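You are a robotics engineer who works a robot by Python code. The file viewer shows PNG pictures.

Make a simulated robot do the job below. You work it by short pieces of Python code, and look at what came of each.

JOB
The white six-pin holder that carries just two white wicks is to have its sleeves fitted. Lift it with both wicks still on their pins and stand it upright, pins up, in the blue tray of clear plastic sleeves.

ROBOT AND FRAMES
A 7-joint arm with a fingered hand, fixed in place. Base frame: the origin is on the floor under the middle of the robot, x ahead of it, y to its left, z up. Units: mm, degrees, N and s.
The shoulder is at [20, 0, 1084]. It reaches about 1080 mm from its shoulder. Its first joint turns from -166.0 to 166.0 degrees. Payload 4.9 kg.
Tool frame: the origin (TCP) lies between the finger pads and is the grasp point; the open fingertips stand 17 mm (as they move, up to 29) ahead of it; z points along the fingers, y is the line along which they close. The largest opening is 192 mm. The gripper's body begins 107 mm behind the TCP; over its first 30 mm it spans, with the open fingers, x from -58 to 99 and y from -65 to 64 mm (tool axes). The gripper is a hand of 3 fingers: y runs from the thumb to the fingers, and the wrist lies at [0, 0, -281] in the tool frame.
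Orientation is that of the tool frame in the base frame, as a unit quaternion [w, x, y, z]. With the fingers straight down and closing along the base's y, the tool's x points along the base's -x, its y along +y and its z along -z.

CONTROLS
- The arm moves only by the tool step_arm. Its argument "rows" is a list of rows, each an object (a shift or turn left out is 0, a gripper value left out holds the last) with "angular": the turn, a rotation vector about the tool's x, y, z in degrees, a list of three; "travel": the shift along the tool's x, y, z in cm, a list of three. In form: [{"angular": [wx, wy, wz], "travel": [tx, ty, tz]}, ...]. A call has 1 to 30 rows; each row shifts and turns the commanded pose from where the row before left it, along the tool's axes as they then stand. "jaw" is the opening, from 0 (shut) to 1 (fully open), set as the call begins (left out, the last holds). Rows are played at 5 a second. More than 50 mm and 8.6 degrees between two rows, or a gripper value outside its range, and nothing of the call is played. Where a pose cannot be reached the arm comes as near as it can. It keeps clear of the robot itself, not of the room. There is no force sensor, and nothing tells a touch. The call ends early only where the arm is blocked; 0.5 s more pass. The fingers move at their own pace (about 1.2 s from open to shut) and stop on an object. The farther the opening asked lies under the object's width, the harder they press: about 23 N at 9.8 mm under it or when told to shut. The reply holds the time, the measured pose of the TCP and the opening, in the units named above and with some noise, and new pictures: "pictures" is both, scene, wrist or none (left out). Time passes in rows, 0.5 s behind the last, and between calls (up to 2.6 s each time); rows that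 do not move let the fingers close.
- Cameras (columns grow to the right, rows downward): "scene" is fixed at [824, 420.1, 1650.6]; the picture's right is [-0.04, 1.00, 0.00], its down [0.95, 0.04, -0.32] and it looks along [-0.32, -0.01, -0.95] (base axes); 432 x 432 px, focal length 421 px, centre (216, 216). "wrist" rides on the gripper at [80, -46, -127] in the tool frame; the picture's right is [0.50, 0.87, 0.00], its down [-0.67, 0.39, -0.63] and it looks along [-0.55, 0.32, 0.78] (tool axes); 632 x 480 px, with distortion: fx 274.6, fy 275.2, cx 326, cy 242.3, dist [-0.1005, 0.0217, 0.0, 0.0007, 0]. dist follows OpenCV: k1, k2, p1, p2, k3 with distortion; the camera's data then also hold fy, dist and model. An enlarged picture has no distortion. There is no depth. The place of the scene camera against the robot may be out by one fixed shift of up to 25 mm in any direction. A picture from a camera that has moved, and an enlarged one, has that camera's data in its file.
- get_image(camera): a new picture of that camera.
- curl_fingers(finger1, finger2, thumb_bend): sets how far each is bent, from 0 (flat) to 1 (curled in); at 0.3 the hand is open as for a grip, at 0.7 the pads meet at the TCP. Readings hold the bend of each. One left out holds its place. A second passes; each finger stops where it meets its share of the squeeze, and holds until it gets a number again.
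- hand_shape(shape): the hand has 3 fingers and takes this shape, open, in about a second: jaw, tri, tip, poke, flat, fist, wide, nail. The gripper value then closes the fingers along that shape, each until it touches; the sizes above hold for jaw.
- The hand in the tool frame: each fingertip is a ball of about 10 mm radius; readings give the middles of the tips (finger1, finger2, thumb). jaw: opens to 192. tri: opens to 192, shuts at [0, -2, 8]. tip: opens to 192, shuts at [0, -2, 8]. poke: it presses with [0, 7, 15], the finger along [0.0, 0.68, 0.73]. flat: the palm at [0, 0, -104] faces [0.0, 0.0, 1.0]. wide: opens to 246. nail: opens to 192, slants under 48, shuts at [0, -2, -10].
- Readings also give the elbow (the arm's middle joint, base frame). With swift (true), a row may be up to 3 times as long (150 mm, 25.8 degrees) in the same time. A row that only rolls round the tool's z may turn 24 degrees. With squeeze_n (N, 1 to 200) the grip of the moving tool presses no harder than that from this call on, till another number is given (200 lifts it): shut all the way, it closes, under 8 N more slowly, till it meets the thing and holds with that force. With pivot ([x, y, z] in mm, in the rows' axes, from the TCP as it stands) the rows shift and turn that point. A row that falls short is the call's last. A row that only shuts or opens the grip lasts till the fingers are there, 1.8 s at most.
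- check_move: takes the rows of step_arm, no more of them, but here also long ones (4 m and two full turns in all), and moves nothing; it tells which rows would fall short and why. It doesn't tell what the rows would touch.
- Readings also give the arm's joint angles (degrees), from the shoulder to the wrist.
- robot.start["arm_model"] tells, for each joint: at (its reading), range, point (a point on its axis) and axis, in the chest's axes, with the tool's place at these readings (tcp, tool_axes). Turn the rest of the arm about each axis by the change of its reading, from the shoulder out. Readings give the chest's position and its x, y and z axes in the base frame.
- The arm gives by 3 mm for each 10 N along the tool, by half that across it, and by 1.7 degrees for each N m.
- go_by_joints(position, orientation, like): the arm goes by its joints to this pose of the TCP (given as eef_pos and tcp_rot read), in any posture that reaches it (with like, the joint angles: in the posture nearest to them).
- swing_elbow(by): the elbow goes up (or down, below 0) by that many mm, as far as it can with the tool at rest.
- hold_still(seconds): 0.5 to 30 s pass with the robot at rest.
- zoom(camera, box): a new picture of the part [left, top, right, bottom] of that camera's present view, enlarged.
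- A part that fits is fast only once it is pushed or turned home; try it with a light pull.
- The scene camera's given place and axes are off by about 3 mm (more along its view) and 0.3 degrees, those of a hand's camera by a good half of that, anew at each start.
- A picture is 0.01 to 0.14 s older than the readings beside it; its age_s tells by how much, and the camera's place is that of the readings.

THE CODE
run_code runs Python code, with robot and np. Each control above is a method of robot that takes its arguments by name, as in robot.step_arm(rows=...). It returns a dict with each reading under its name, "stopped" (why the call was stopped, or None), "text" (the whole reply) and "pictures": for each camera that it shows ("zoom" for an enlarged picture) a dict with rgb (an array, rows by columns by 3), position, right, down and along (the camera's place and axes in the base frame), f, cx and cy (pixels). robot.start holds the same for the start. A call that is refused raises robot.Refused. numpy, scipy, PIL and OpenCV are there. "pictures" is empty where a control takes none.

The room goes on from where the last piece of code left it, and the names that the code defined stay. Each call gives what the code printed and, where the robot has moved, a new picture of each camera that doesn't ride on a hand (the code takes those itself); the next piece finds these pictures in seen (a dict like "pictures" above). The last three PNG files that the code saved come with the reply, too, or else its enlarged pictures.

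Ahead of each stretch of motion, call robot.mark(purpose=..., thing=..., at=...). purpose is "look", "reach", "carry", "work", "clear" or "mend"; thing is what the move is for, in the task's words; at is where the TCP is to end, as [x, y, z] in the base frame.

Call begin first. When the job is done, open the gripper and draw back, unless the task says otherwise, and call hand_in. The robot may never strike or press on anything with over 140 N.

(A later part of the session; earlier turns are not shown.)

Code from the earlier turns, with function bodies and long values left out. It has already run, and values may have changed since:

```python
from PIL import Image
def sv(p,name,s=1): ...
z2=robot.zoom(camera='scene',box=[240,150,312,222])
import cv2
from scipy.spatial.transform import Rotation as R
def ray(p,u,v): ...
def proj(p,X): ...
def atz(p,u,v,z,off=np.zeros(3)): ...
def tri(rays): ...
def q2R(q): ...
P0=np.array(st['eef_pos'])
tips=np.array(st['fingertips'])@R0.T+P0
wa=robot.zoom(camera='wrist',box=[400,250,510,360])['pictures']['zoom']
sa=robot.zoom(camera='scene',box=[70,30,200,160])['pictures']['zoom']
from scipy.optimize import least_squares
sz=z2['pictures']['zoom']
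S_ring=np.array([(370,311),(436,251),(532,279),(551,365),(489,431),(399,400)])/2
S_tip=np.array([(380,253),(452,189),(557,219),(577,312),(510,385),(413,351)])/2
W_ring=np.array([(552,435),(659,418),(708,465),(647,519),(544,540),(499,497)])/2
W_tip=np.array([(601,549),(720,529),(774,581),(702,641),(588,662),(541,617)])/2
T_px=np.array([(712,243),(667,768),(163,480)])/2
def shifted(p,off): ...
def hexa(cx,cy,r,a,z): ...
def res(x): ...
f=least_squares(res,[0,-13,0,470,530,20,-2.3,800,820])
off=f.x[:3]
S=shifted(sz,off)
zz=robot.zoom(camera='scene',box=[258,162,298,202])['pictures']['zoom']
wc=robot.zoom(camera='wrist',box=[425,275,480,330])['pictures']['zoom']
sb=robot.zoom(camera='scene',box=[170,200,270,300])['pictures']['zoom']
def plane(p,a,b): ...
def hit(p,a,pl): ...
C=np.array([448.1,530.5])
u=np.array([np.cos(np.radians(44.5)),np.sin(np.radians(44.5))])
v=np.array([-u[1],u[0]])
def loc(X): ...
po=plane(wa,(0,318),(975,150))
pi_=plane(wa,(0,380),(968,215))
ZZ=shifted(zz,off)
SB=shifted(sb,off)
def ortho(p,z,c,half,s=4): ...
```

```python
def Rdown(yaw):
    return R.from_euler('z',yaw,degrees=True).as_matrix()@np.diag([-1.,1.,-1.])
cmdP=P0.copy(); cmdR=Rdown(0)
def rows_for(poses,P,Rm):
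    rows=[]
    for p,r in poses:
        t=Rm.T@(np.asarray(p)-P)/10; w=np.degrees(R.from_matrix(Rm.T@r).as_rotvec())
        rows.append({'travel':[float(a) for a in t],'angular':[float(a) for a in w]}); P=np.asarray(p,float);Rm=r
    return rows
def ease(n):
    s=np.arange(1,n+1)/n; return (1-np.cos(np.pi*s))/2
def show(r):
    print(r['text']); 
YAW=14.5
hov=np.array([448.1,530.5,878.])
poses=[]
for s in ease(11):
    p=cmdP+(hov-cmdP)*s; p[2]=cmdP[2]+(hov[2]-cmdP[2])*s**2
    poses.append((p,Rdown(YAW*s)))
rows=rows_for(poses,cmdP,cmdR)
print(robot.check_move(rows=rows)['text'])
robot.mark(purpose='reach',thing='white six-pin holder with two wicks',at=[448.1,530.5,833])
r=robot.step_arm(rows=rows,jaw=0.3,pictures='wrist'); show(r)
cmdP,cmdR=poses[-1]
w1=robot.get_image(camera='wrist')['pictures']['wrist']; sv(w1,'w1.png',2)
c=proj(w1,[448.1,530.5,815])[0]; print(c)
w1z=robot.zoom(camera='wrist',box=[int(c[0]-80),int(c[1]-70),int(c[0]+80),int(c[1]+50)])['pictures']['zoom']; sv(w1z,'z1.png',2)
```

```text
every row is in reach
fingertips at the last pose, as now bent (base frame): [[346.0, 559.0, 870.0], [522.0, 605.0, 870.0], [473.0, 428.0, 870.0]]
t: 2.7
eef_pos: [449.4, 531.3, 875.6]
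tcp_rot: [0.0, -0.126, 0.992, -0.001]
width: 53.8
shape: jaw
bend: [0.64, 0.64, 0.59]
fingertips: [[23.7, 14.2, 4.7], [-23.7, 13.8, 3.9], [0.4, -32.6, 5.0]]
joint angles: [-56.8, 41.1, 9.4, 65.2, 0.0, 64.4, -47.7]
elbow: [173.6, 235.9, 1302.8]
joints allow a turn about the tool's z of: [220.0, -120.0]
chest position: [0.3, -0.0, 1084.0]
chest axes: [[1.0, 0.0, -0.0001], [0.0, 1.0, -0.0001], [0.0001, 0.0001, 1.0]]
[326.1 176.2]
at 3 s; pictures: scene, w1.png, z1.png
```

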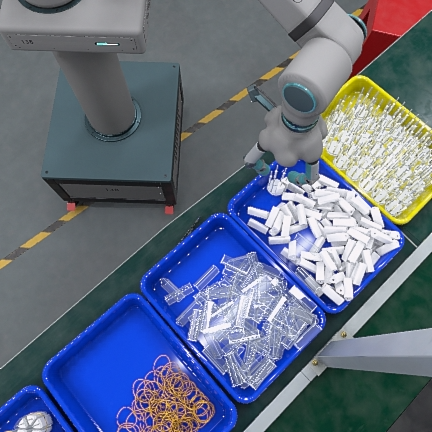

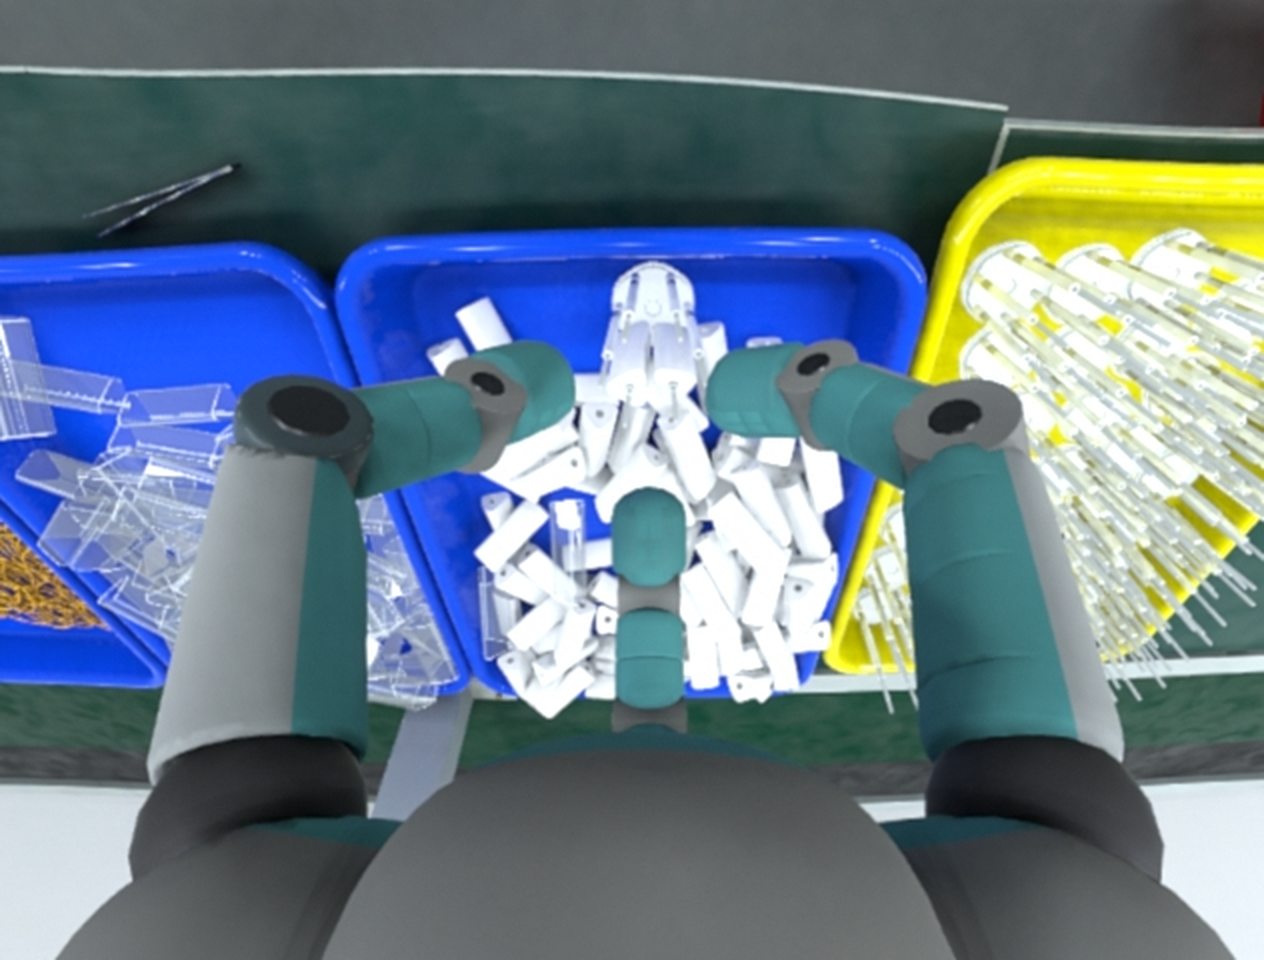

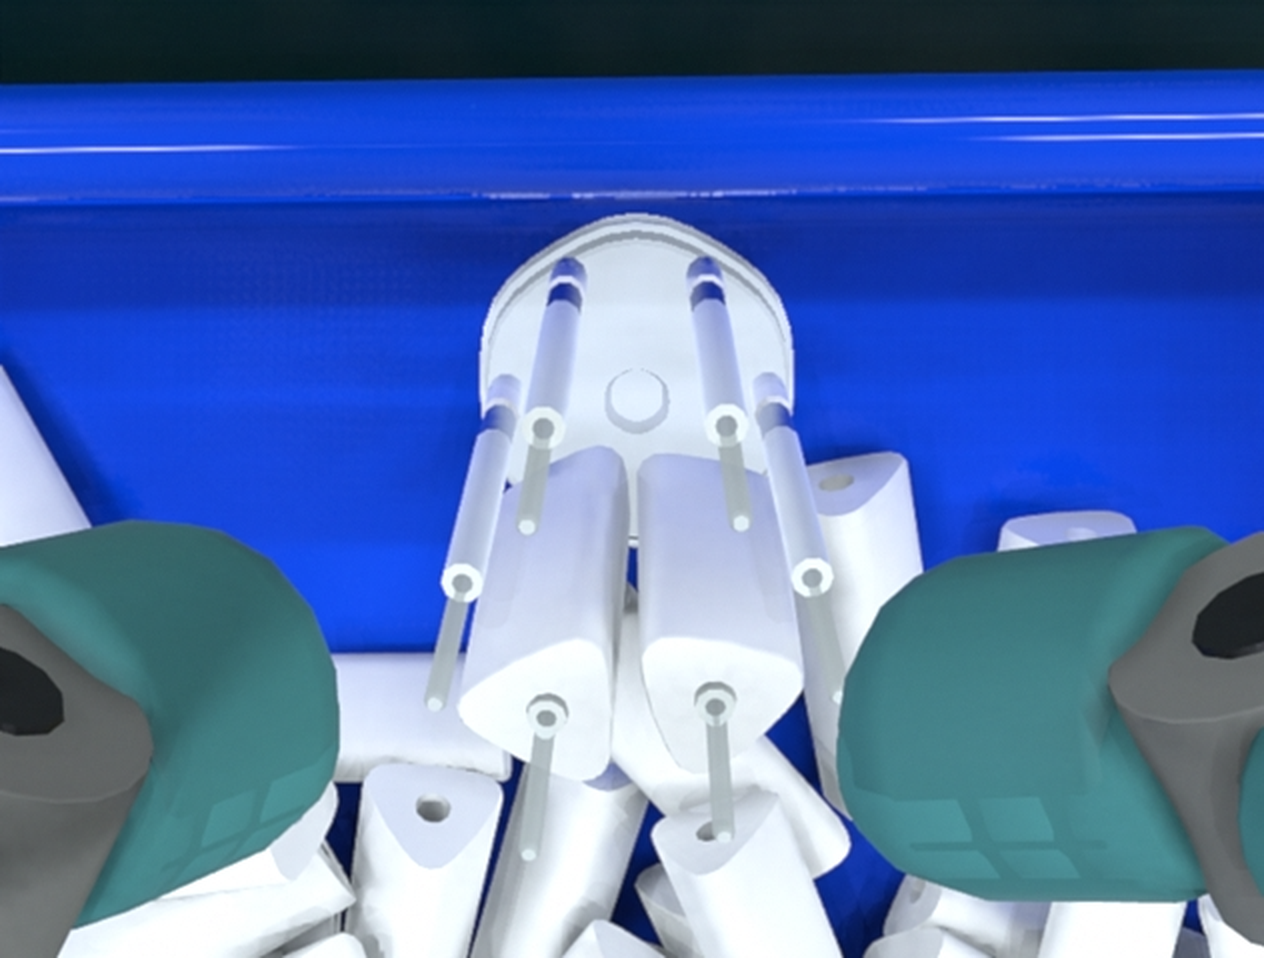

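```python
g=robot.get_image(camera='wrist'); print(g['text']); print(g.keys())
print({k:v_ for k,v_ in w1z.items() if k!='rgb'}, w1['position'], g['pictures']['wrist']['position'])
W1_ring=np.array([(543,427),(726,425),(812,577),(715,706),(547,717),(462,582)])/2
W1_tip=np.array([(527,526),(741,522),(838,695),(725,836),(528,854),(435,703)])/2
for i in range(6):
    a,e=tri([ray(w1z,*W1_ring[i]),ray(wa,*W_ring[i]),ray(S,*S_ring[i])]); b,e2=tri([ray(w1z,*W1_tip[i]),ray(wa,*W_tip[i]),ray(S,*S_tip[i])])
    print(a,np.array(e),b,np.array(e2))
def res2(x):
    cx,cy,a,z1_=x
    return np.concatenate([(proj(w1z,hexa(cx,cy,17.3,a,z1_))-W1_ring).ravel(),(proj(w1z,hexa(cx,cy,18.4,a,z1_+23.8))-W1_tip).ravel()])
f2=least_squares(res2,[448,530,-1.84,809]);print(f2.x,np.degrees(f2.x[2]),f2.fun)
print([atz(w1z,*p,809) for p in W1_ring], np.mean([atz(w1z,*p,809) for p in W1_ring],0),np.mean([atz(w1z,*p,832.8) for p in W1_tip],0))
sh=robot.zoom(camera='scene',box=[235,120,325,210])['pictures']['zoom']; sv(sh,'z2.png',2)
wf=robot.zoom(camera='wrist',box=[200,150,450,340])['pictures']['zoom']
im=cv2.resize(np.asarray(wf['rgb']).astype(np.uint8),None,fx=2,fy=2,interpolation=cv2.INTER_CUBIC)
tp=np.array(r['fingertips'])@q2R(r['tcp_rot']).T+np.array(r['eef_pos'])
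for t,(a,b) in zip(tp,proj(wf,tp)):
    d=(t-wf['position'])@wf['along']
    cv2.circle(im,(int(a*2),int(b*2)),int(2*wf['f']*10/d),(255,0,0),2)
Image.fromarray(im).save('z3.png')
wl=robot.zoom(camera='wrist',box=[0,100,200,250])['pictures']['zoom']; sv(wl,'z1.png',2)
```

```text
taken
dict_keys(['stopped', 'text', 'taken', 'pictures'])
{'position': array([ 384. ,  467.3, 1003.9]), 'right': array([-0.7,  0.7,  0. ]), 'down': array([0.6, 0.5, 0.6]), 'along': array([ 0.4,  0.4, -0.8]), 'f': 1049.3, 'cx': 316.5, 'cy': 539.2, 'age_s': 0.088} [ 384.   467.3 1003.9] [ 384.   467.3 1003.9]
[444.1 514.4 809.6] [1.7 1.  1. ] [443.7 513.3 833.7] [1.9 1.2 1.1]
[431.7 526.6 809.7] [1.8 1.1 1.1] [430.6 526.3 833.4] [2.  1.2 1.1]
[436.5 544.  809.7] [1.8 1.1 1. ] [435.8 544.6 833.8] [1.8 1.3 0.9]
[453.2 547.3 809.5] [2.  1.3 1.1] [453.6 547.9 833.9] [1.8 1.2 0.9]
[466.6 535.8 809.6] [1.8 1.2 1. ] [468.  535.9 833.9] [1.8 1.3 0.9]
[461.4 519.5 809.6] [1.8 1.1 1. ] [462.2 519.  833.8] [1.7 1.1 0.9]
[449.5 531.8  -1.8 812.3] -105.24461685191442 [-1.2  1.1 -0.6  1.8 -1.5 -0.5  1.4  2.7  1.4 -2.5 -2.2 -2.3 -1.4  0.9
  0.   2.5  0.3 -0.5  3.2  4.5  4.3 -4.2 -3.4 -3.7]
[array([445.6, 515.9, 809. ]), array([433.2, 528.2, 809. ]), array([438.1, 545.7, 809. ]), array([455. , 549.2, 809. ]), array([468.3, 537.6, 809. ]), array([463., 521., 809.])] [450.5 532.9 809. ] [450.9 533.  832.8]
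at 3 s; pictures: z2.png, z3.png, z1.png
```

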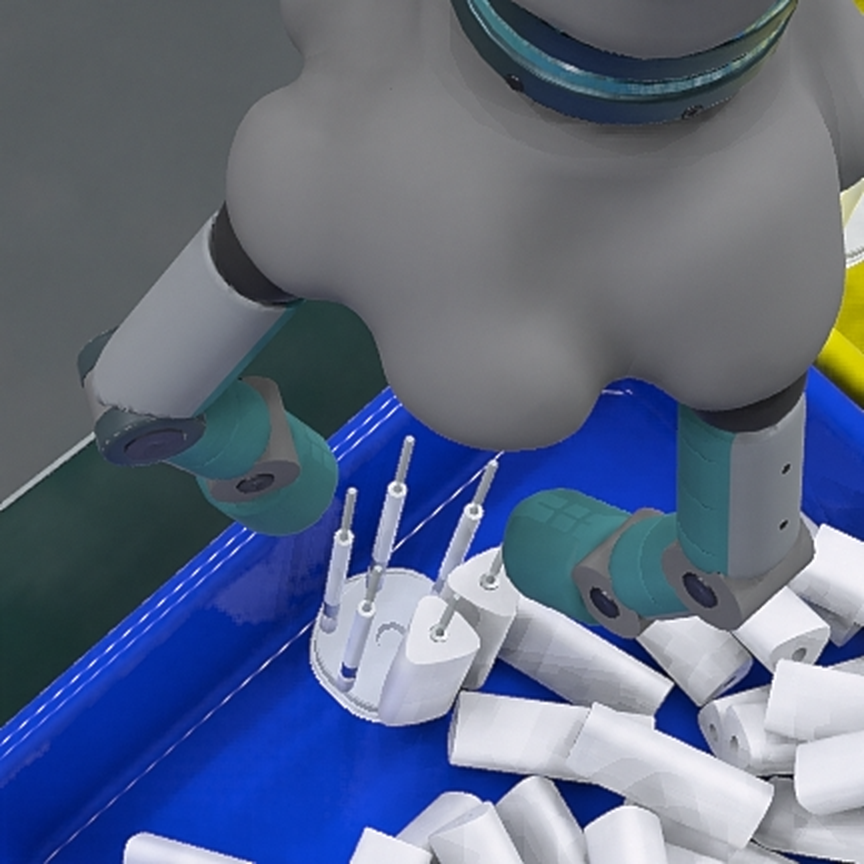

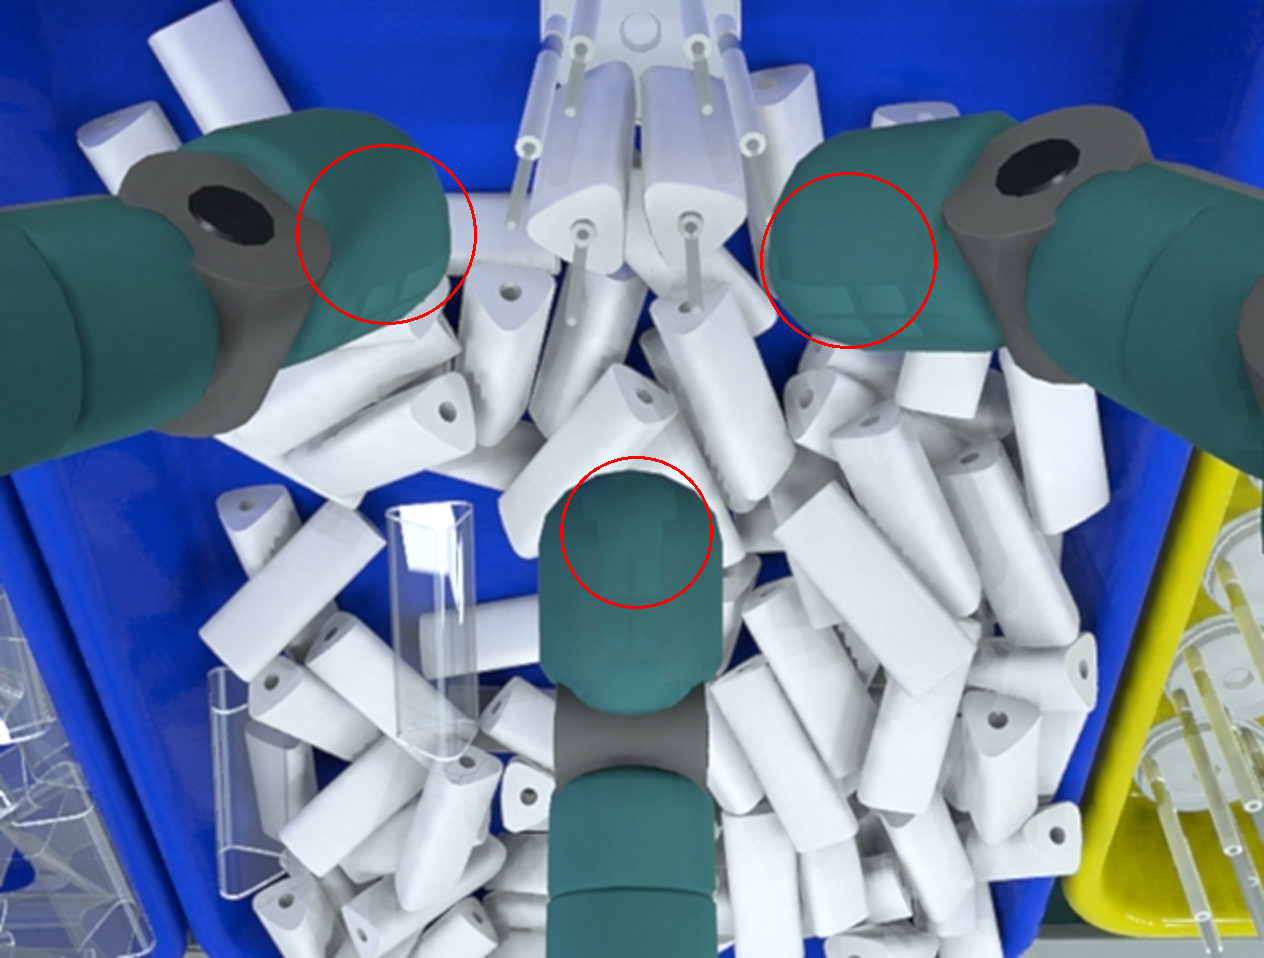

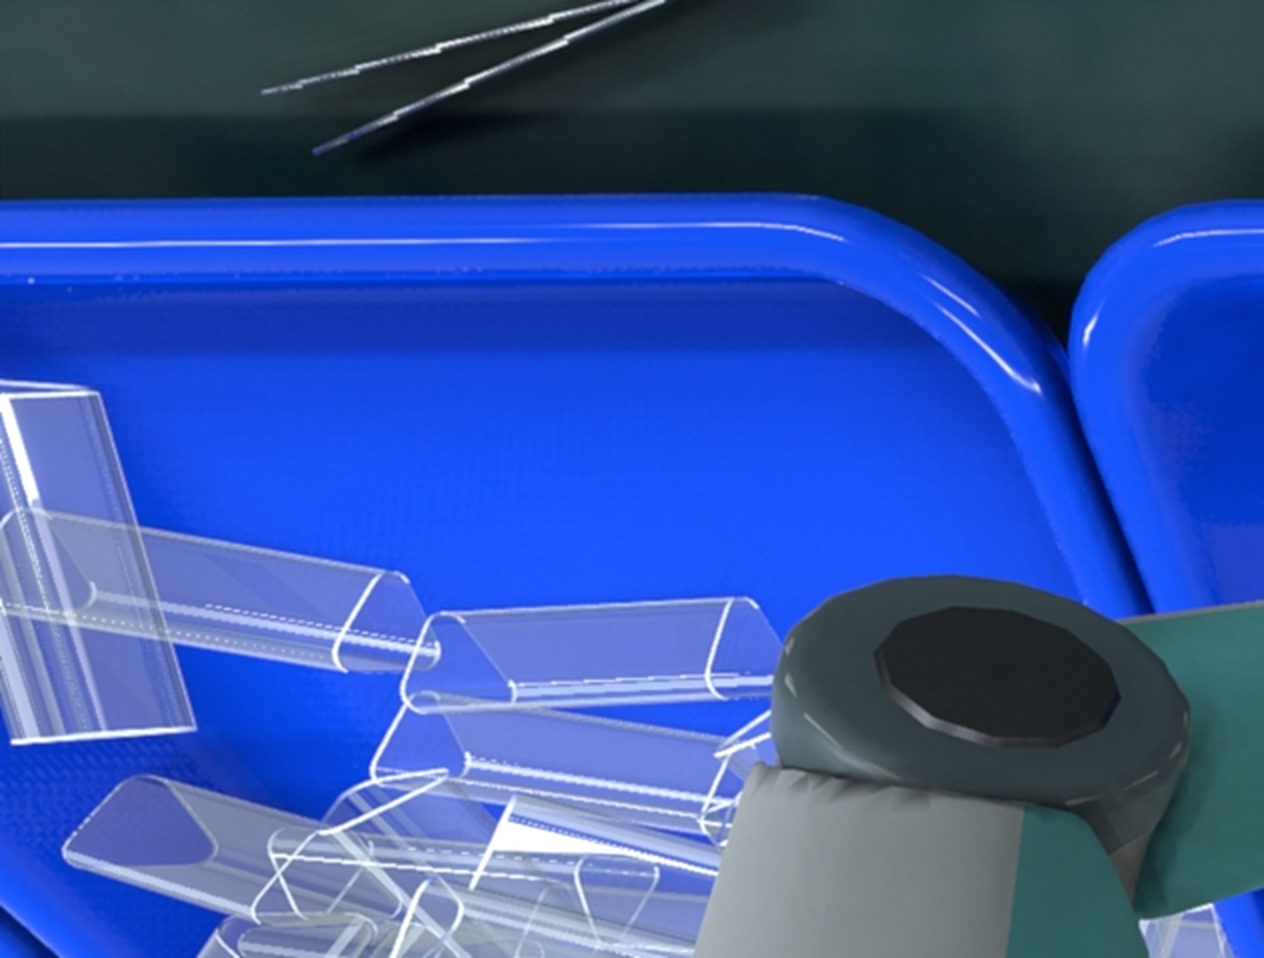

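```python
tgt=cmdP+np.array([-0.6,2.4,-48.5])
poses=[]
for s in ease(6):
    p=cmdP+(tgt-cmdP)*np.array([min(1,s*2),min(1,s*2),s]); poses.append((p,cmdR))
robot.mark(purpose='reach',thing='white six-pin holder with two wicks',at=[449.2,534.3,827.5])
r=robot.step_arm(rows=rows_for(poses,cmdP,cmdR)); show(r)
cmdP=tgt
w2z=robot.zoom(camera='wrist',box=[226,140,426,292])['pictures']['zoom']; sv(w2z,'z1.png',2)
sh=robot.zoom(camera='scene',box=[240,140,320,220])['pictures']['zoom']; sv(sh,'z2.png',2)
```

```text
t: 4.4
eef_pos: [447.7, 532.5, 828.5]
tcp_rot: [0.0, -0.126, 0.992, 0.0]
width: 57.2
shape: jaw
bend: [0.58, 0.58, 0.58]
fingertips: [[33.3, 19.0, 8.3], [-33.9, 18.5, 7.9], [0.0, -38.3, 8.1]]
joint angles: [-57.0, 43.7, 11.2, 65.1, 0.1, 60.1, -47.5]
elbow: [180.9, 249.8, 1286.2]
joints allow a turn about the tool's z of: [220.0, -120.0]
chest position: [0.3, -0.0, 1084.0]
chest axes: [[1.0, 0.0, -0.0001], [0.0, 1.0, -0.0001], [0.0001, 0.0001, 1.0]]
at 4 s; pictures: scene, z1.png, z2.png
```

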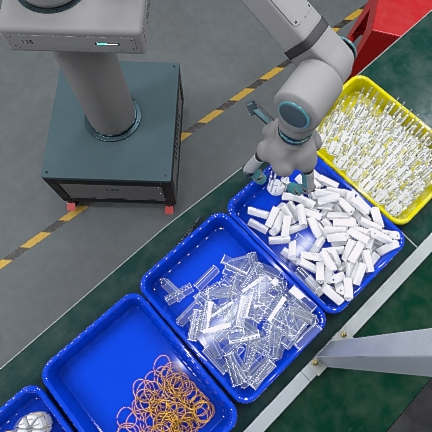

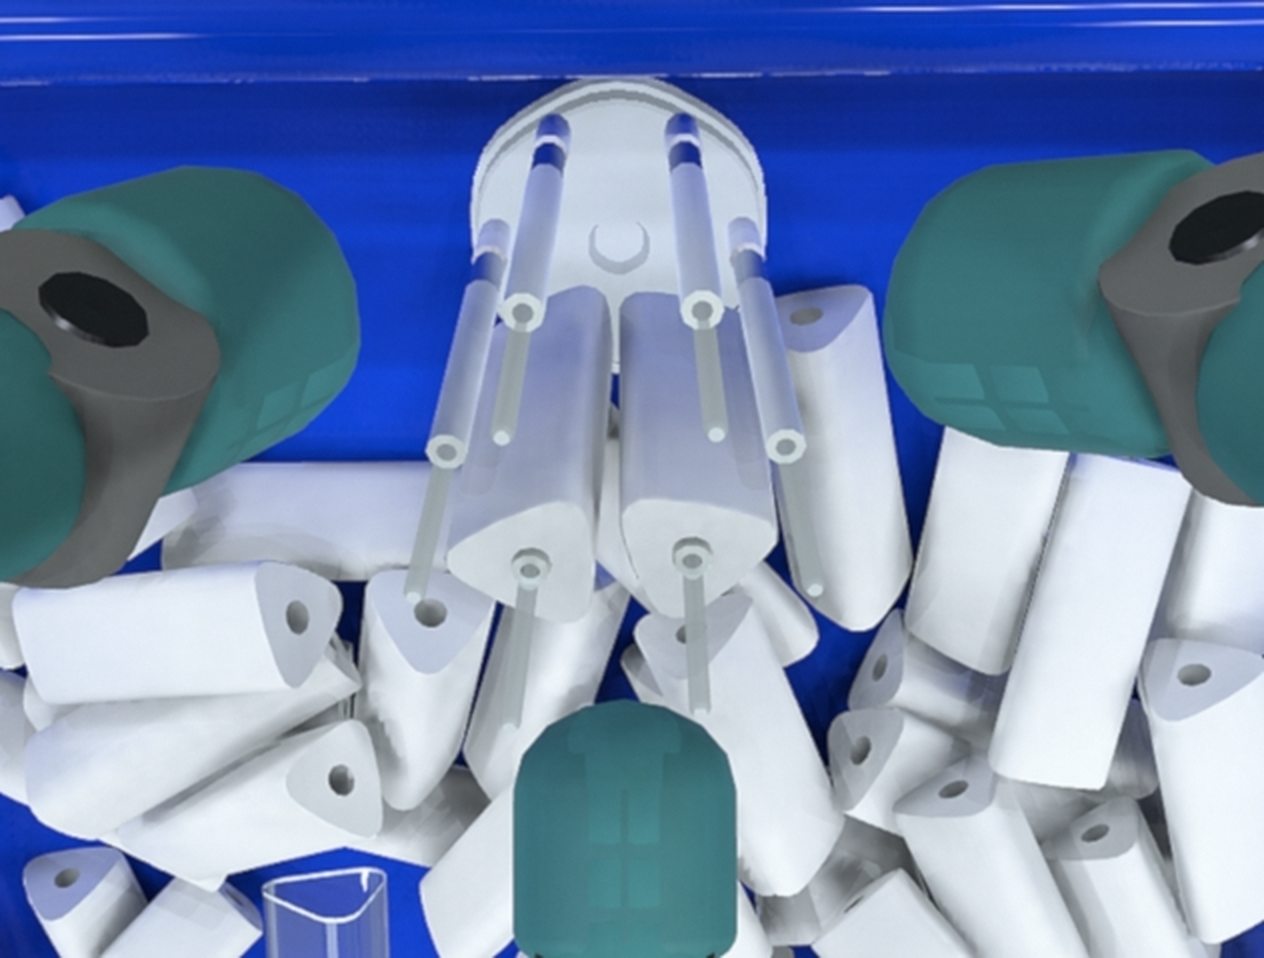

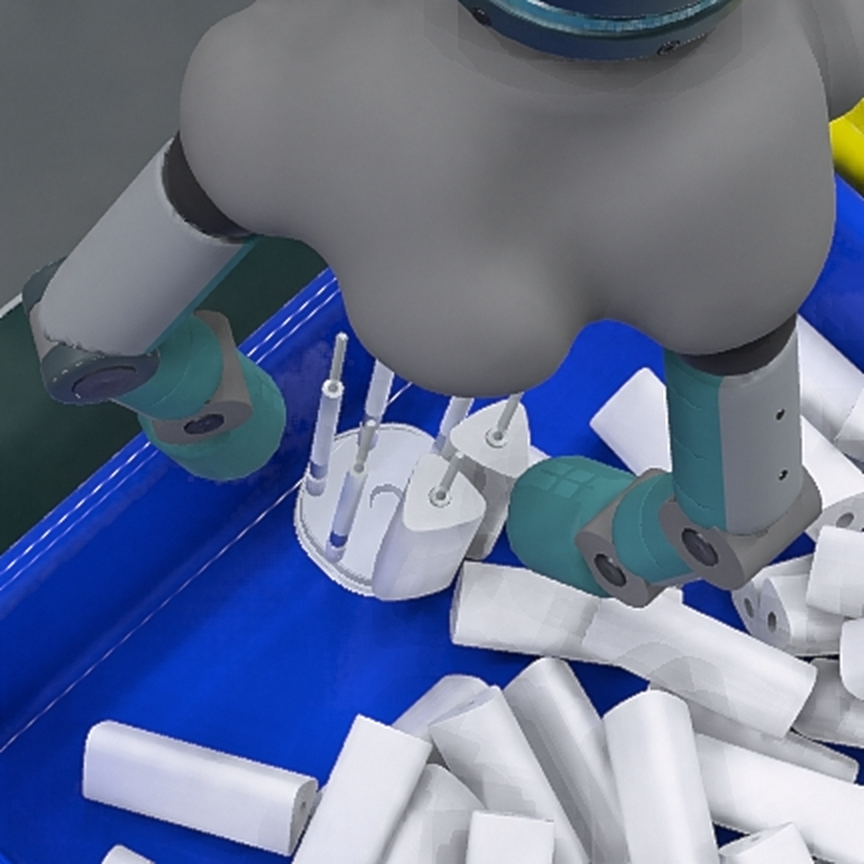

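```python
W2_ring=np.array([(522,311),(702,309),(786,445),(692,560),(530,570),(446,451)])/2
W2_tip=np.array([(501,437),(716,433),(815,589),(701,710),(510,725),(413,598)])/2
print(w2z['position'])
camoff=np.array([80,-46,-127.])
tcp_c=w2z['position']-cmdR@camoff; print('tcp by cam',tcp_c)
# bundle: hex shape shared, wrist views with small unknown shifts
def res3(x):
    cx,cy,z1_,z2_=x[:4]; sh=x[4:16].reshape(6,2); sh2=x[16:28].reshape(6,2); d1=x[28:31]; d0=x[31:34]; ds=x[34:37]
    H1=np.c_[sh+[cx,cy],np.full(6,z1_)];H2=np.c_[sh2+[cx,cy],np.full(6,z2_)]
    out=[]
    for p,a,b,d,w in [(w2z,W2_ring,W2_tip,0,1),(w1z,W1_ring,W1_tip,d1,1),(wa,W_ring,W_tip,d0,1),(S,S_ring,S_tip,ds,1)]:
        q=shifted(p,d);out+= [(proj(q,H1)-a).ravel()*w,(proj(q,H2)-b).ravel()*w*.7]
    out+=[sh.mean(0)*100,d1/1.,d0/2.,ds/4.]
    return np.concatenate(out)
x0=np.r_[449,532,809,833,hexa(0,0,17.3,-1.84,0)[:,:2].ravel(),hexa(0,0,18.3,-1.84,0)[:,:2].ravel(),np.zeros(9)]
f3=least_squares(res3,x0);print(f3.x[:4],f3.x[28:],np.abs(f3.fun).max(), f3.x[16:28].reshape(6,2).mean(0))
print('rel',f3.x[:2]-tcp_c[:2],f3.x[2:4]-tcp_c[2])
im=cv2.resize(np.asarray(w2z['rgb']).astype(np.uint8),None,fx=2,fy=2,interpolation=cv2.INTER_CUBIC)
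tp=np.array([[33.2,19.1,8],[-33.2,19.1,8],[0,-38.3,8]])@cmdR.T+tcp_c
for t,(a,b) in zip(tp,proj(w2z,tp)):
    d=(t-w2z['position'])@w2z['along']
    cv2.circle(im,(int(a*2),int(b*2)),int(2*w2z['f']*10/d),(255,0,0),2)
Image.fromarray(im).save('z3.png')
```

```text
[380.7 468.5 956.5]
tcp by cam [446.6 533.1 829.5]
[448.7 532.9 808.2 832.4] [-1.8 -0.  -0.8 -0.2  0.7  0.4  1.5  2.1  0.9] 1.8154434043035117 [ 0.2 -0.1]
rel [ 2.1 -0.2] [-21.3   2.9]
at 4 s; pictures: z3.png
```

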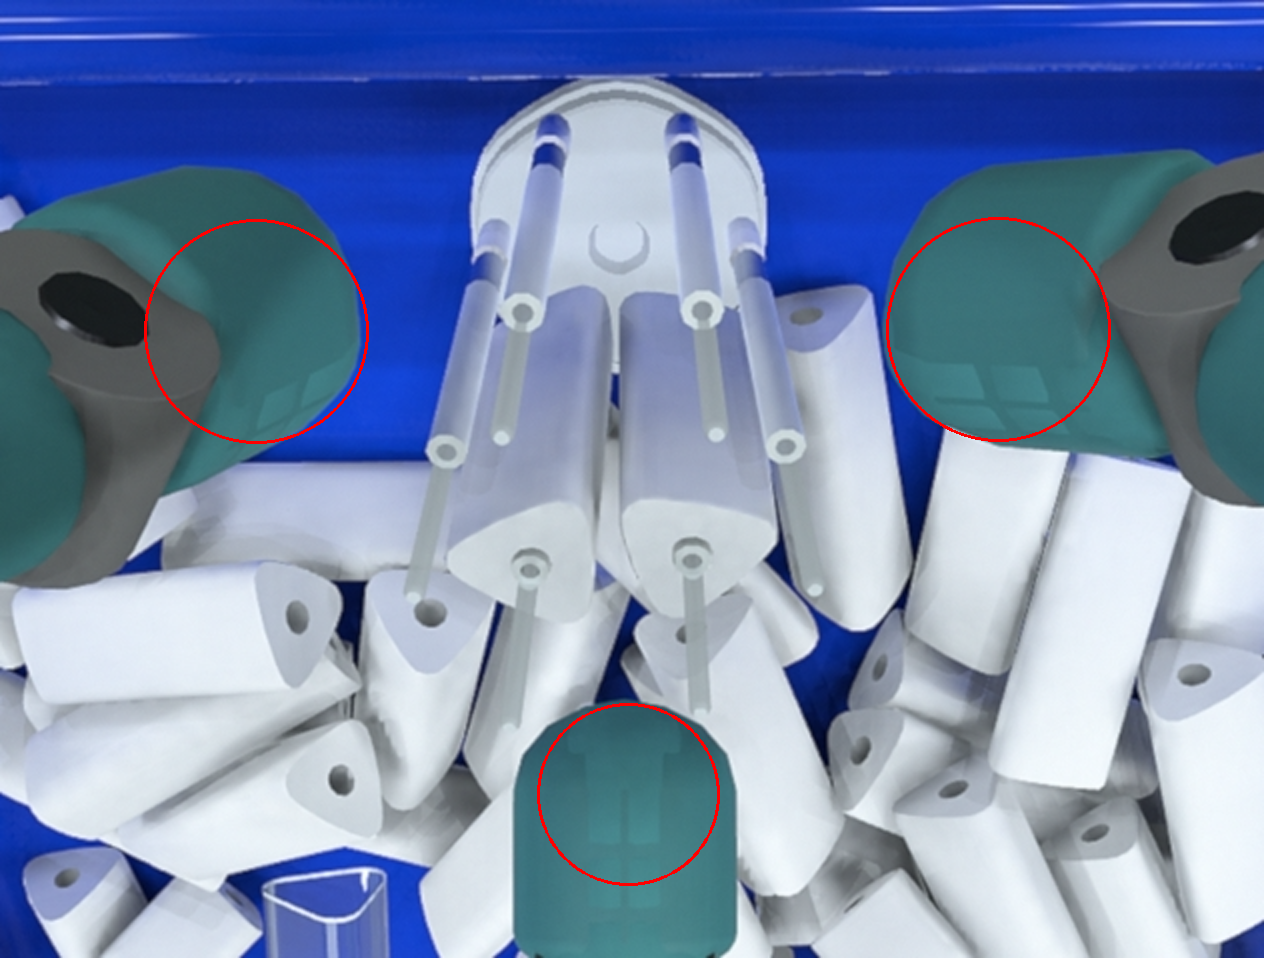

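```python
tgt=cmdP+np.array([1.7,0.0,0.0])
rows=rows_for([(tgt,cmdR)]*5,cmdP,cmdR)
r=robot.step_arm(rows=rows,jaw=0.0,squeeze_n=5); show(r)
cmdP=tgt
w3z=robot.zoom(camera='wrist',box=[226,140,426,292])['pictures']['zoom']; sv(w3z,'z1.png',2)
sh=robot.zoom(camera='scene',box=[240,140,320,220])['pictures']['zoom']; sv(sh,'z2.png',2)
```

```text
t: 5.9
eef_pos: [448.3, 533.0, 829.5]
tcp_rot: [0.0, -0.126, 0.992, 0.0]
width: 17.1
shape: jaw
bend: [0.65, 0.65, 0.67]
fingertips: [[17.5, 10.4, 7.5], [-17.7, 9.9, 8.3], [0.0, -17.8, 7.9]]
joint angles: [-56.9, 43.8, 11.1, 64.9, 0.1, 60.2, -47.6]
elbow: [182.9, 250.5, 1284.8]
joints allow a turn about the tool's z of: [220.0, -120.0]
chest position: [0.3, -0.0, 1084.0]
chest axes: [[1.0, 0.0, -0.0001], [0.0, 1.0, -0.0001], [0.0001, 0.0001, 1.0]]
at 6 s; pictures: scene, z1.png, z2.png
```

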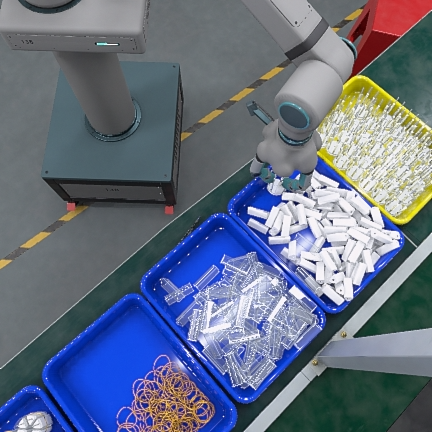

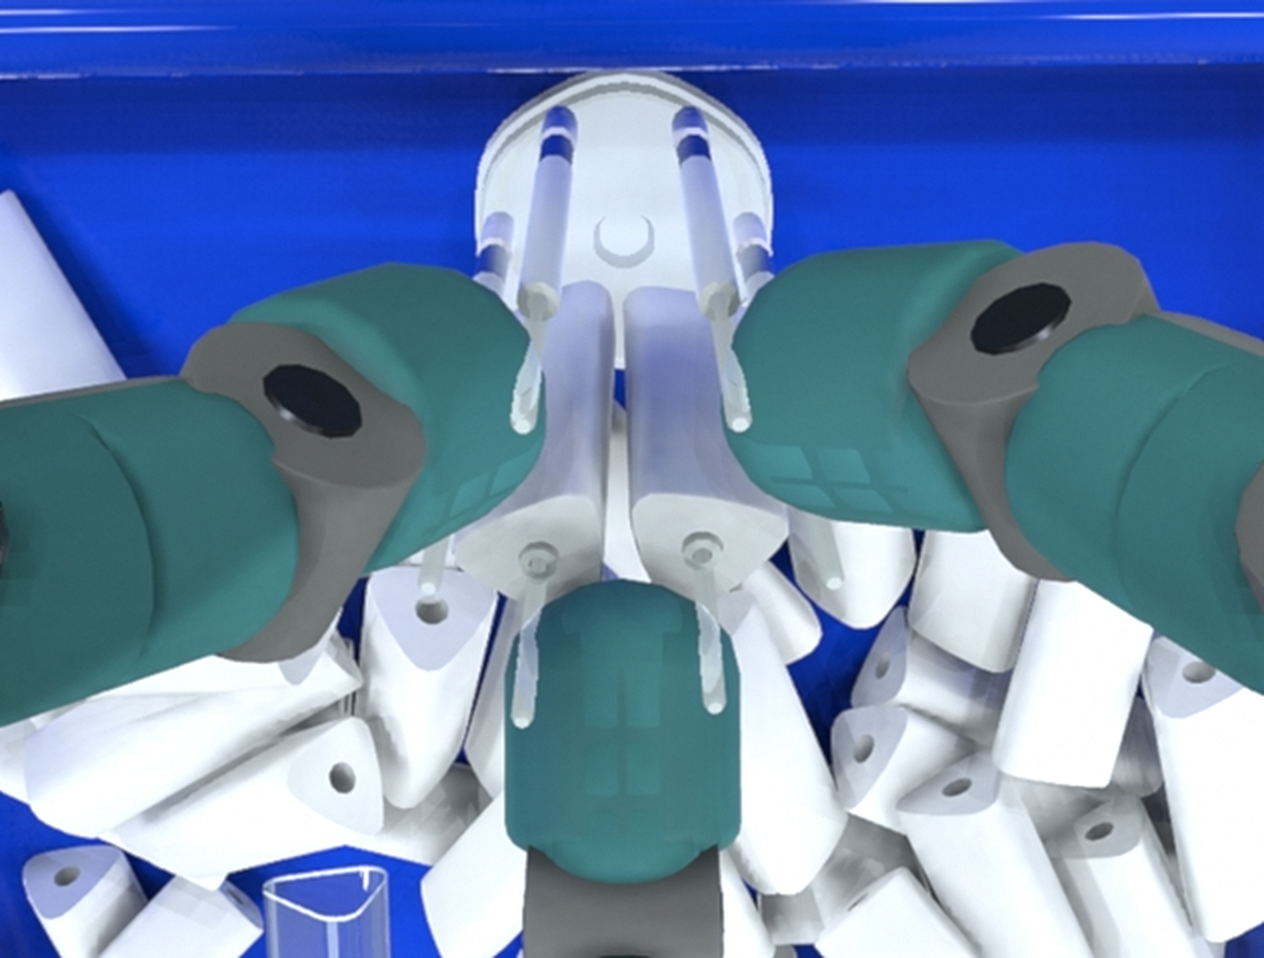

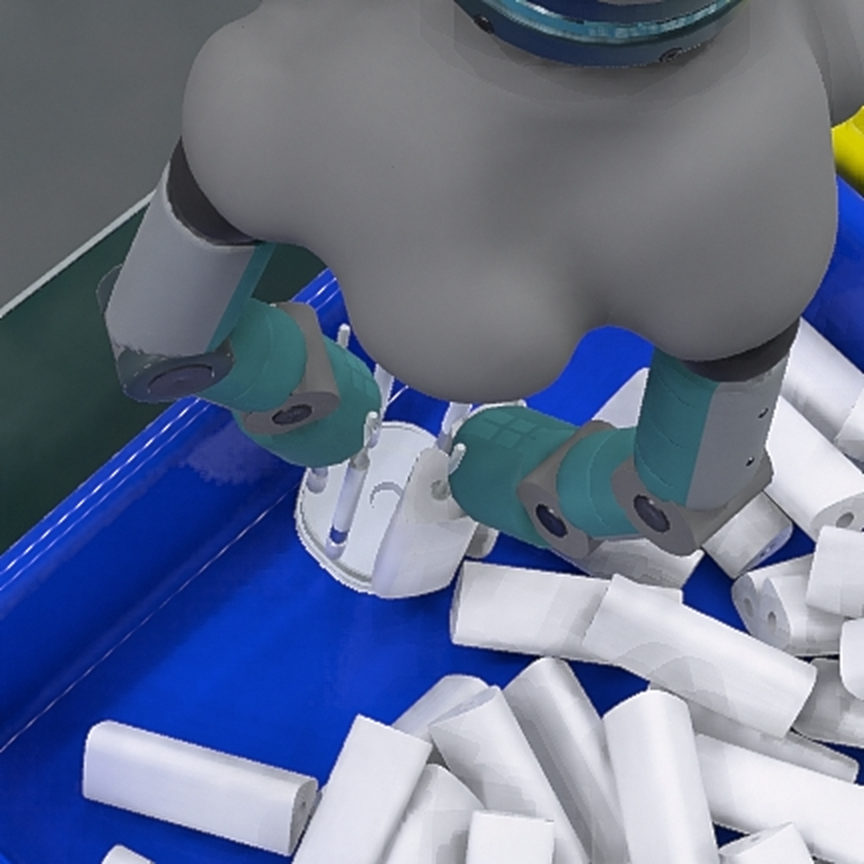

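```python
graspP=cmdP.copy()
D=10*u-212*v
place=graspP+np.array([D[0],D[1],0]); print(place)
robot.mark(purpose='carry',thing='white six-pin holder with two wicks',at=[float(place[0]),float(place[1]),829.0])
tgt=cmdP+np.array([0,0,52.])
poses=[(cmdP+(tgt-cmdP)*s,cmdR) for s in ease(6)]
r=robot.step_arm(rows=rows_for(poses,cmdP,cmdR)); show(r)
cmdP=tgt
w4z=robot.zoom(camera='wrist',box=[226,140,426,292])['pictures']['zoom']; sv(w4z,'z1.png',2)
sh=robot.zoom(camera='scene',box=[240,130,320,210])['pictures']['zoom']; sv(sh,'z2.png',2)
```

```text
[604.9 388.7 829.5]
t: 7.5
eef_pos: [448.4, 532.5, 881.5]
tcp_rot: [0.0, -0.126, 0.992, 0.0]
width: 0.0
shape: jaw
bend: [0.69, 0.68, 0.7]
fingertips: [[10.7, 5.0, 9.6], [-10.1, 4.7, 9.0], [0.7, -5.2, 7.3]]
joint angles: [-56.9, 40.8, 9.5, 64.8, 0.1, 65.0, -47.6]
elbow: [173.4, 235.6, 1302.9]
joints allow a turn about the tool's z of: [220.0, -120.0]
chest position: [0.3, -0.0, 1084.0]
chest axes: [[1.0, 0.0, -0.0001], [0.0, 1.0, -0.0001], [0.0001, 0.0001, 1.0]]
at 7 s; pictures: scene, z1.png, z2.png
```

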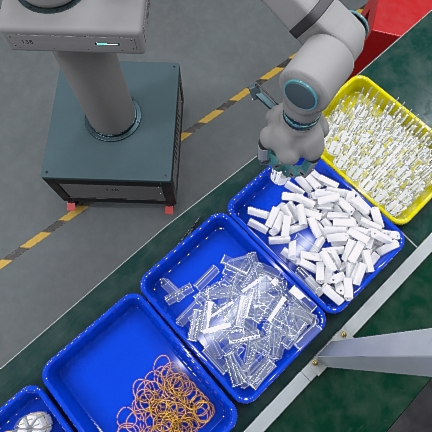

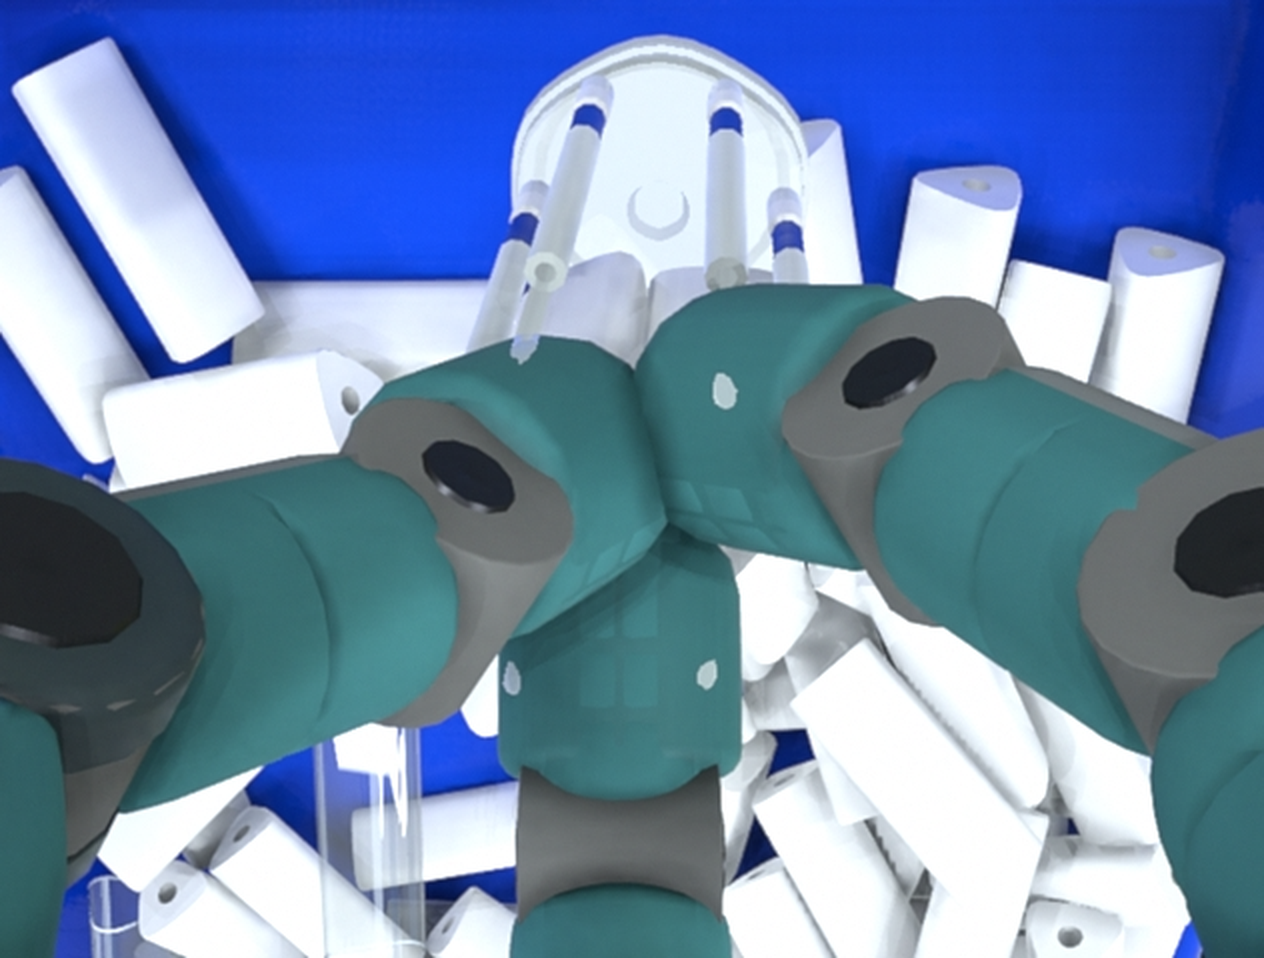

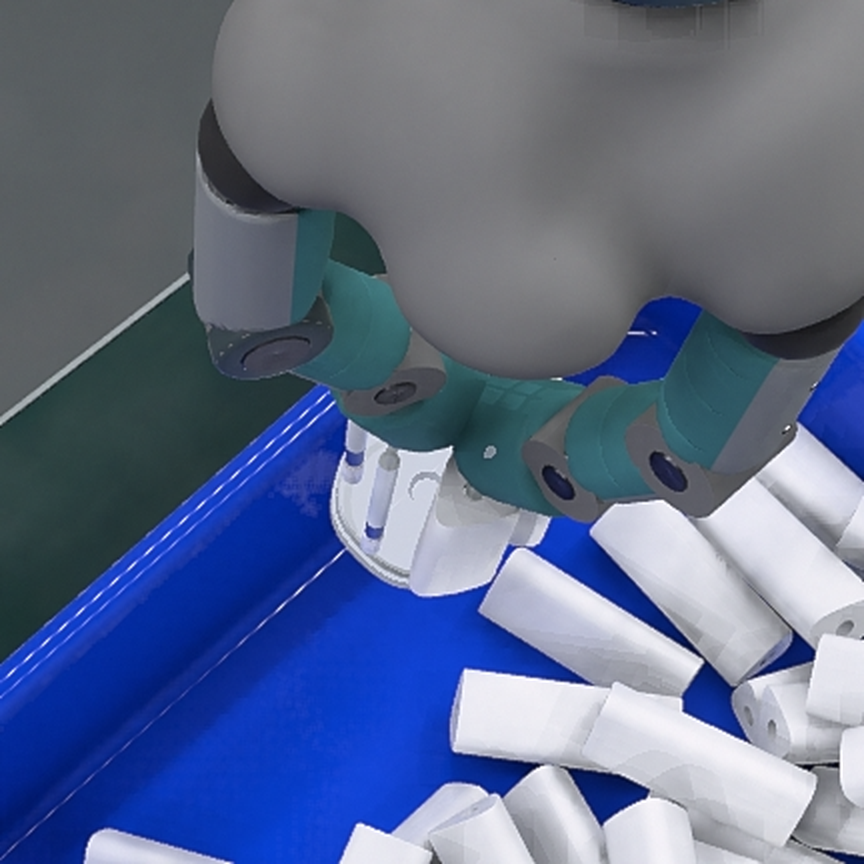

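```python
cx_,cy_,zr,zt=f3.x[:4]; shr=f3.x[4:16].reshape(6,2); sht=f3.x[16:28].reshape(6,2)
ringM=np.c_[shr+[cx_,cy_],np.full(6,zr)]; tipM=np.c_[sht+[cx_,cy_],np.full(6,zt)]
def online(p,px,i):
    d=tipM[i]-ringM[i]; d/=np.linalg.norm(d)
    return tri([ray(p,px[0]/2,px[1]/2),(ringM[i],d)])
bands=[]
for i,px in [(0,(548,156)),(1,(684,154)),(2,(748,267)),(5,(485,268))]:
    X,e=online(w2z,px,i); print(X,e); bands.append(X)
cen,e=tri([ray(w2z,619/2,243/2),(np.array([cx_,cy_,800]),np.array([0,0,1.]))]);print(cen,e)
M=np.array(bands+[cen,ringM[0],ringM[1],tipM[1],tipM[3],tipM[4]])
O=np.array([cx_,cy_,759.])
def fitpose(p,px,idx=None,x0=None):
    Mm=M if idx is None else M[idx]
    def rs(x): return (proj(p,(Mm-O)@R.from_rotvec(x[3:],degrees=True).as_matrix().T+x[:3])-np.array(px)/2).ravel()
    return least_squares(rs,x0)
px4=[(588,120),(726,120),(788,237),(521,228),(658,208),(545,271),(726,275),(726,396),(707,679),(512,683)]
f4=fitpose(w4z,px4,x0=np.r_[O+[0,0,50],0,0,0]);print(f4.x,f4.fun)
tcp4=w4z['position']-cmdR@camoff; print(tcp4, 'base rel tcp',f4.x[:3]-tcp4,'was',O-tcp_c)
Rh=R.from_rotvec(f4.x[3:],degrees=True).as_matrix()
print('tips rel tcp',(tipM-O)@Rh.T+f4.x[:3]-tcp4)
print('balls',np.array(r['fingertips'])@cmdR.T)
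w5z=robot.zoom(camera='wrist',box=[226,140,426,292])['pictures']['zoom']; sv(w5z,'z1.png',2)
```

```text
[444.3 517.7 767. ] [0.026955082410159974, 0.026955082410263686]
[433.2 529.1 766.4] [0.0545434566993977, 0.05454345669917235]
[437.2 544.5 767.8] [0.07215907123035198, 0.07215907123058932]
[459.7 521.7 768. ] [0.10445462441244552, 0.10445462441245539]
[448.6 533.1 761. ] [0.25701509792412475, 0.2570150979240122]
[445.1 533.9 811.3   2.    2.8  -0.7] [ 0.3 -1.2 -0.4  0.3 -0.5  0.3  1.2  0.3 -0.5  0.4  0.1 -0.6 -0.2 -0.2
  0.1  0.2 -0.8 -0.2  0.8  0.9]
[448.9 533.1 883.4] base rel tcp [ -3.8   0.8 -72.1] was [  2.1  -0.2 -70.5]
tips rel tcp [[ -5.6 -19.8   0.8]
 [-18.7  -6.8   1.9]
 [-13.2  11.7   2.3]
 [  4.6  14.9   1.5]
 [ 19.    2.7   0.4]
 [ 13.1 -14.3   0.1]]
balls [[-11.6   2.2  -9.6]
 [  8.6   7.1  -9. ]
 [  0.6  -5.2  -7.3]]
at 7 s; pictures: z1.png
```

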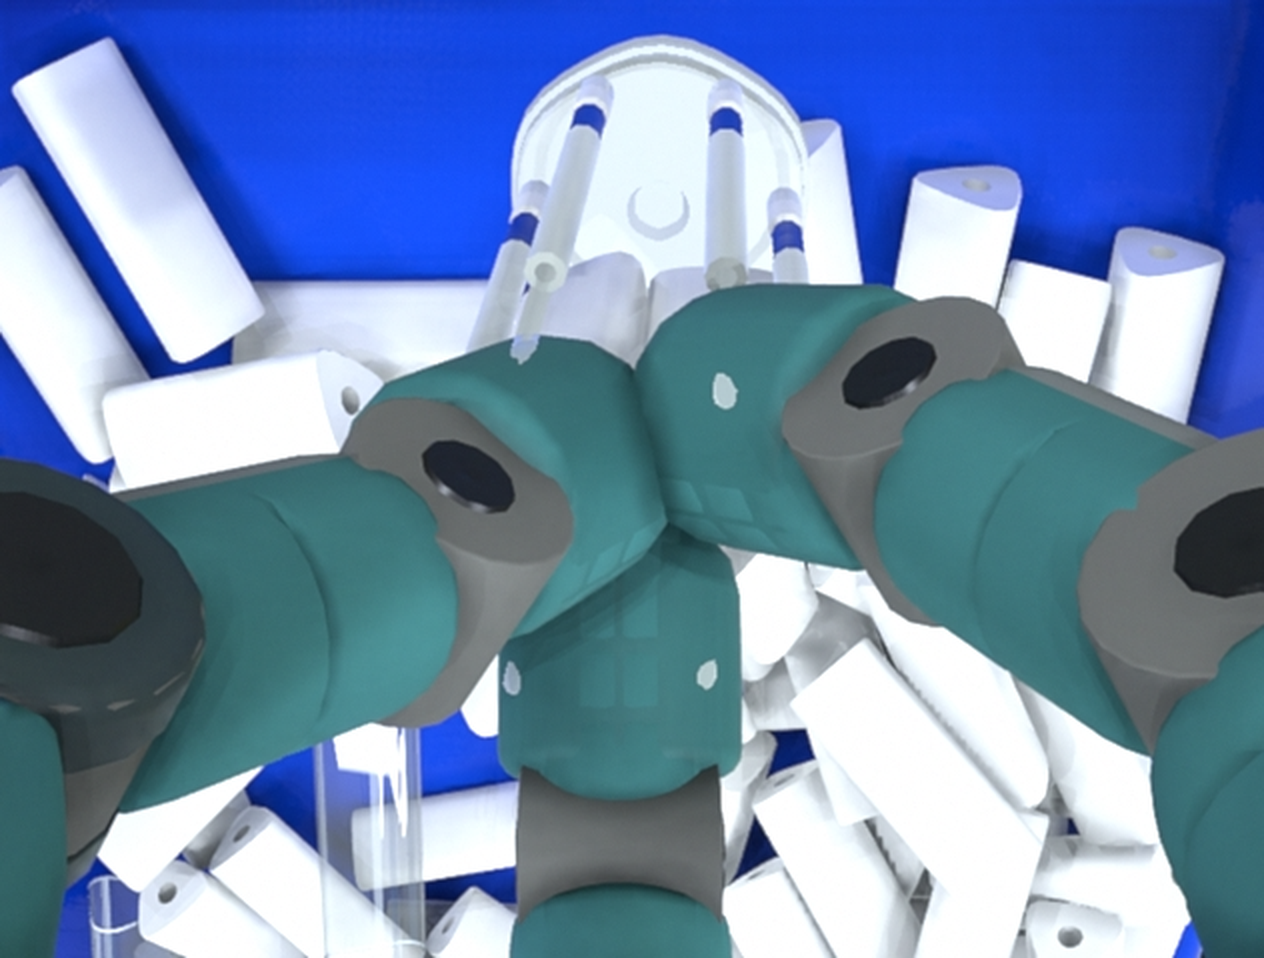

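```python
Rc=R.from_rotvec([-f4.x[3],-f4.x[4],0],degrees=True)
rel=Rc.apply(f4.x[:3]-tcp4); print(rel)
spot=O+np.array([D[0],D[1],0])
tcp_goal=spot-rel                       # in the camera's reckoning
cmd_goal=tcp_goal+(cmdP-tcp4)
print(spot,tcp_goal,cmd_goal)
above=cmd_goal+np.array([0,0,12.])
poses=[];N=13
for k in range(1,N+1):
    s=(1-np.cos(np.pi*min(k,10)/10))/2
    sv_=(1-np.cos(np.pi*np.clip((k-7)/6,0,1)))/2
    p=cmdP+(above-cmdP)*np.array([s,s,sv_])
    poses.append((p,R.from_rotvec(Rc.as_rotvec()*s).as_matrix()@cmdR))
rows=rows_for(poses,cmdP,cmdR)
print(robot.check_move(rows=rows)['text'])
robot.mark(purpose='carry',thing='white six-pin holder with two wicks',at=[float(a) for a in cmd_goal])
r=robot.step_arm(rows=rows); show(r)
cmdP,cmdR=poses[-1]
w6z=robot.zoom(camera='wrist',box=[226,120,426,272])['pictures']['zoom']; sv(w6z,'z1.png',2)
sh=robot.zoom(camera='scene',box=[170,205,260,295])['pictures']['zoom']; sv(sh,'z2.png',2)
```

```text
[ -0.3  -1.8 -72.2]
[604.5 388.7 759. ] [604.8 390.5 831.2] [605.  390.3 829.3]
every row is in reach
fingertips at the last pose, as now bent (base frame): [[592.0, 392.0, 832.0], [613.0, 397.0, 833.0], [605.0, 385.0, 835.0]]
t: 10.5
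eef_pos: [604.9, 390.7, 840.9]
tcp_rot: [0.022, -0.125, 0.992, -0.02]
width: 0.0
shape: jaw
bend: [0.69, 0.69, 0.7]
fingertips: [[10.7, 5.0, 9.6], [-10.1, 4.7, 9.0], [0.7, -5.2, 7.3]]
joint angles: [-40.6, 45.2, 10.8, 61.9, -3.7, 61.3, -62.0]
elbow: [245.9, 199.0, 1281.3]
joints allow a turn about the tool's z of: [230.0, -110.0]
chest position: [0.3, -0.0, 1084.0]
chest axes: [[1.0, 0.0, -0.0001], [0.0, 1.0, -0.0001], [0.0001, 0.0001, 1.0]]
at 10 s; pictures: scene, z1.png, z2.png
```

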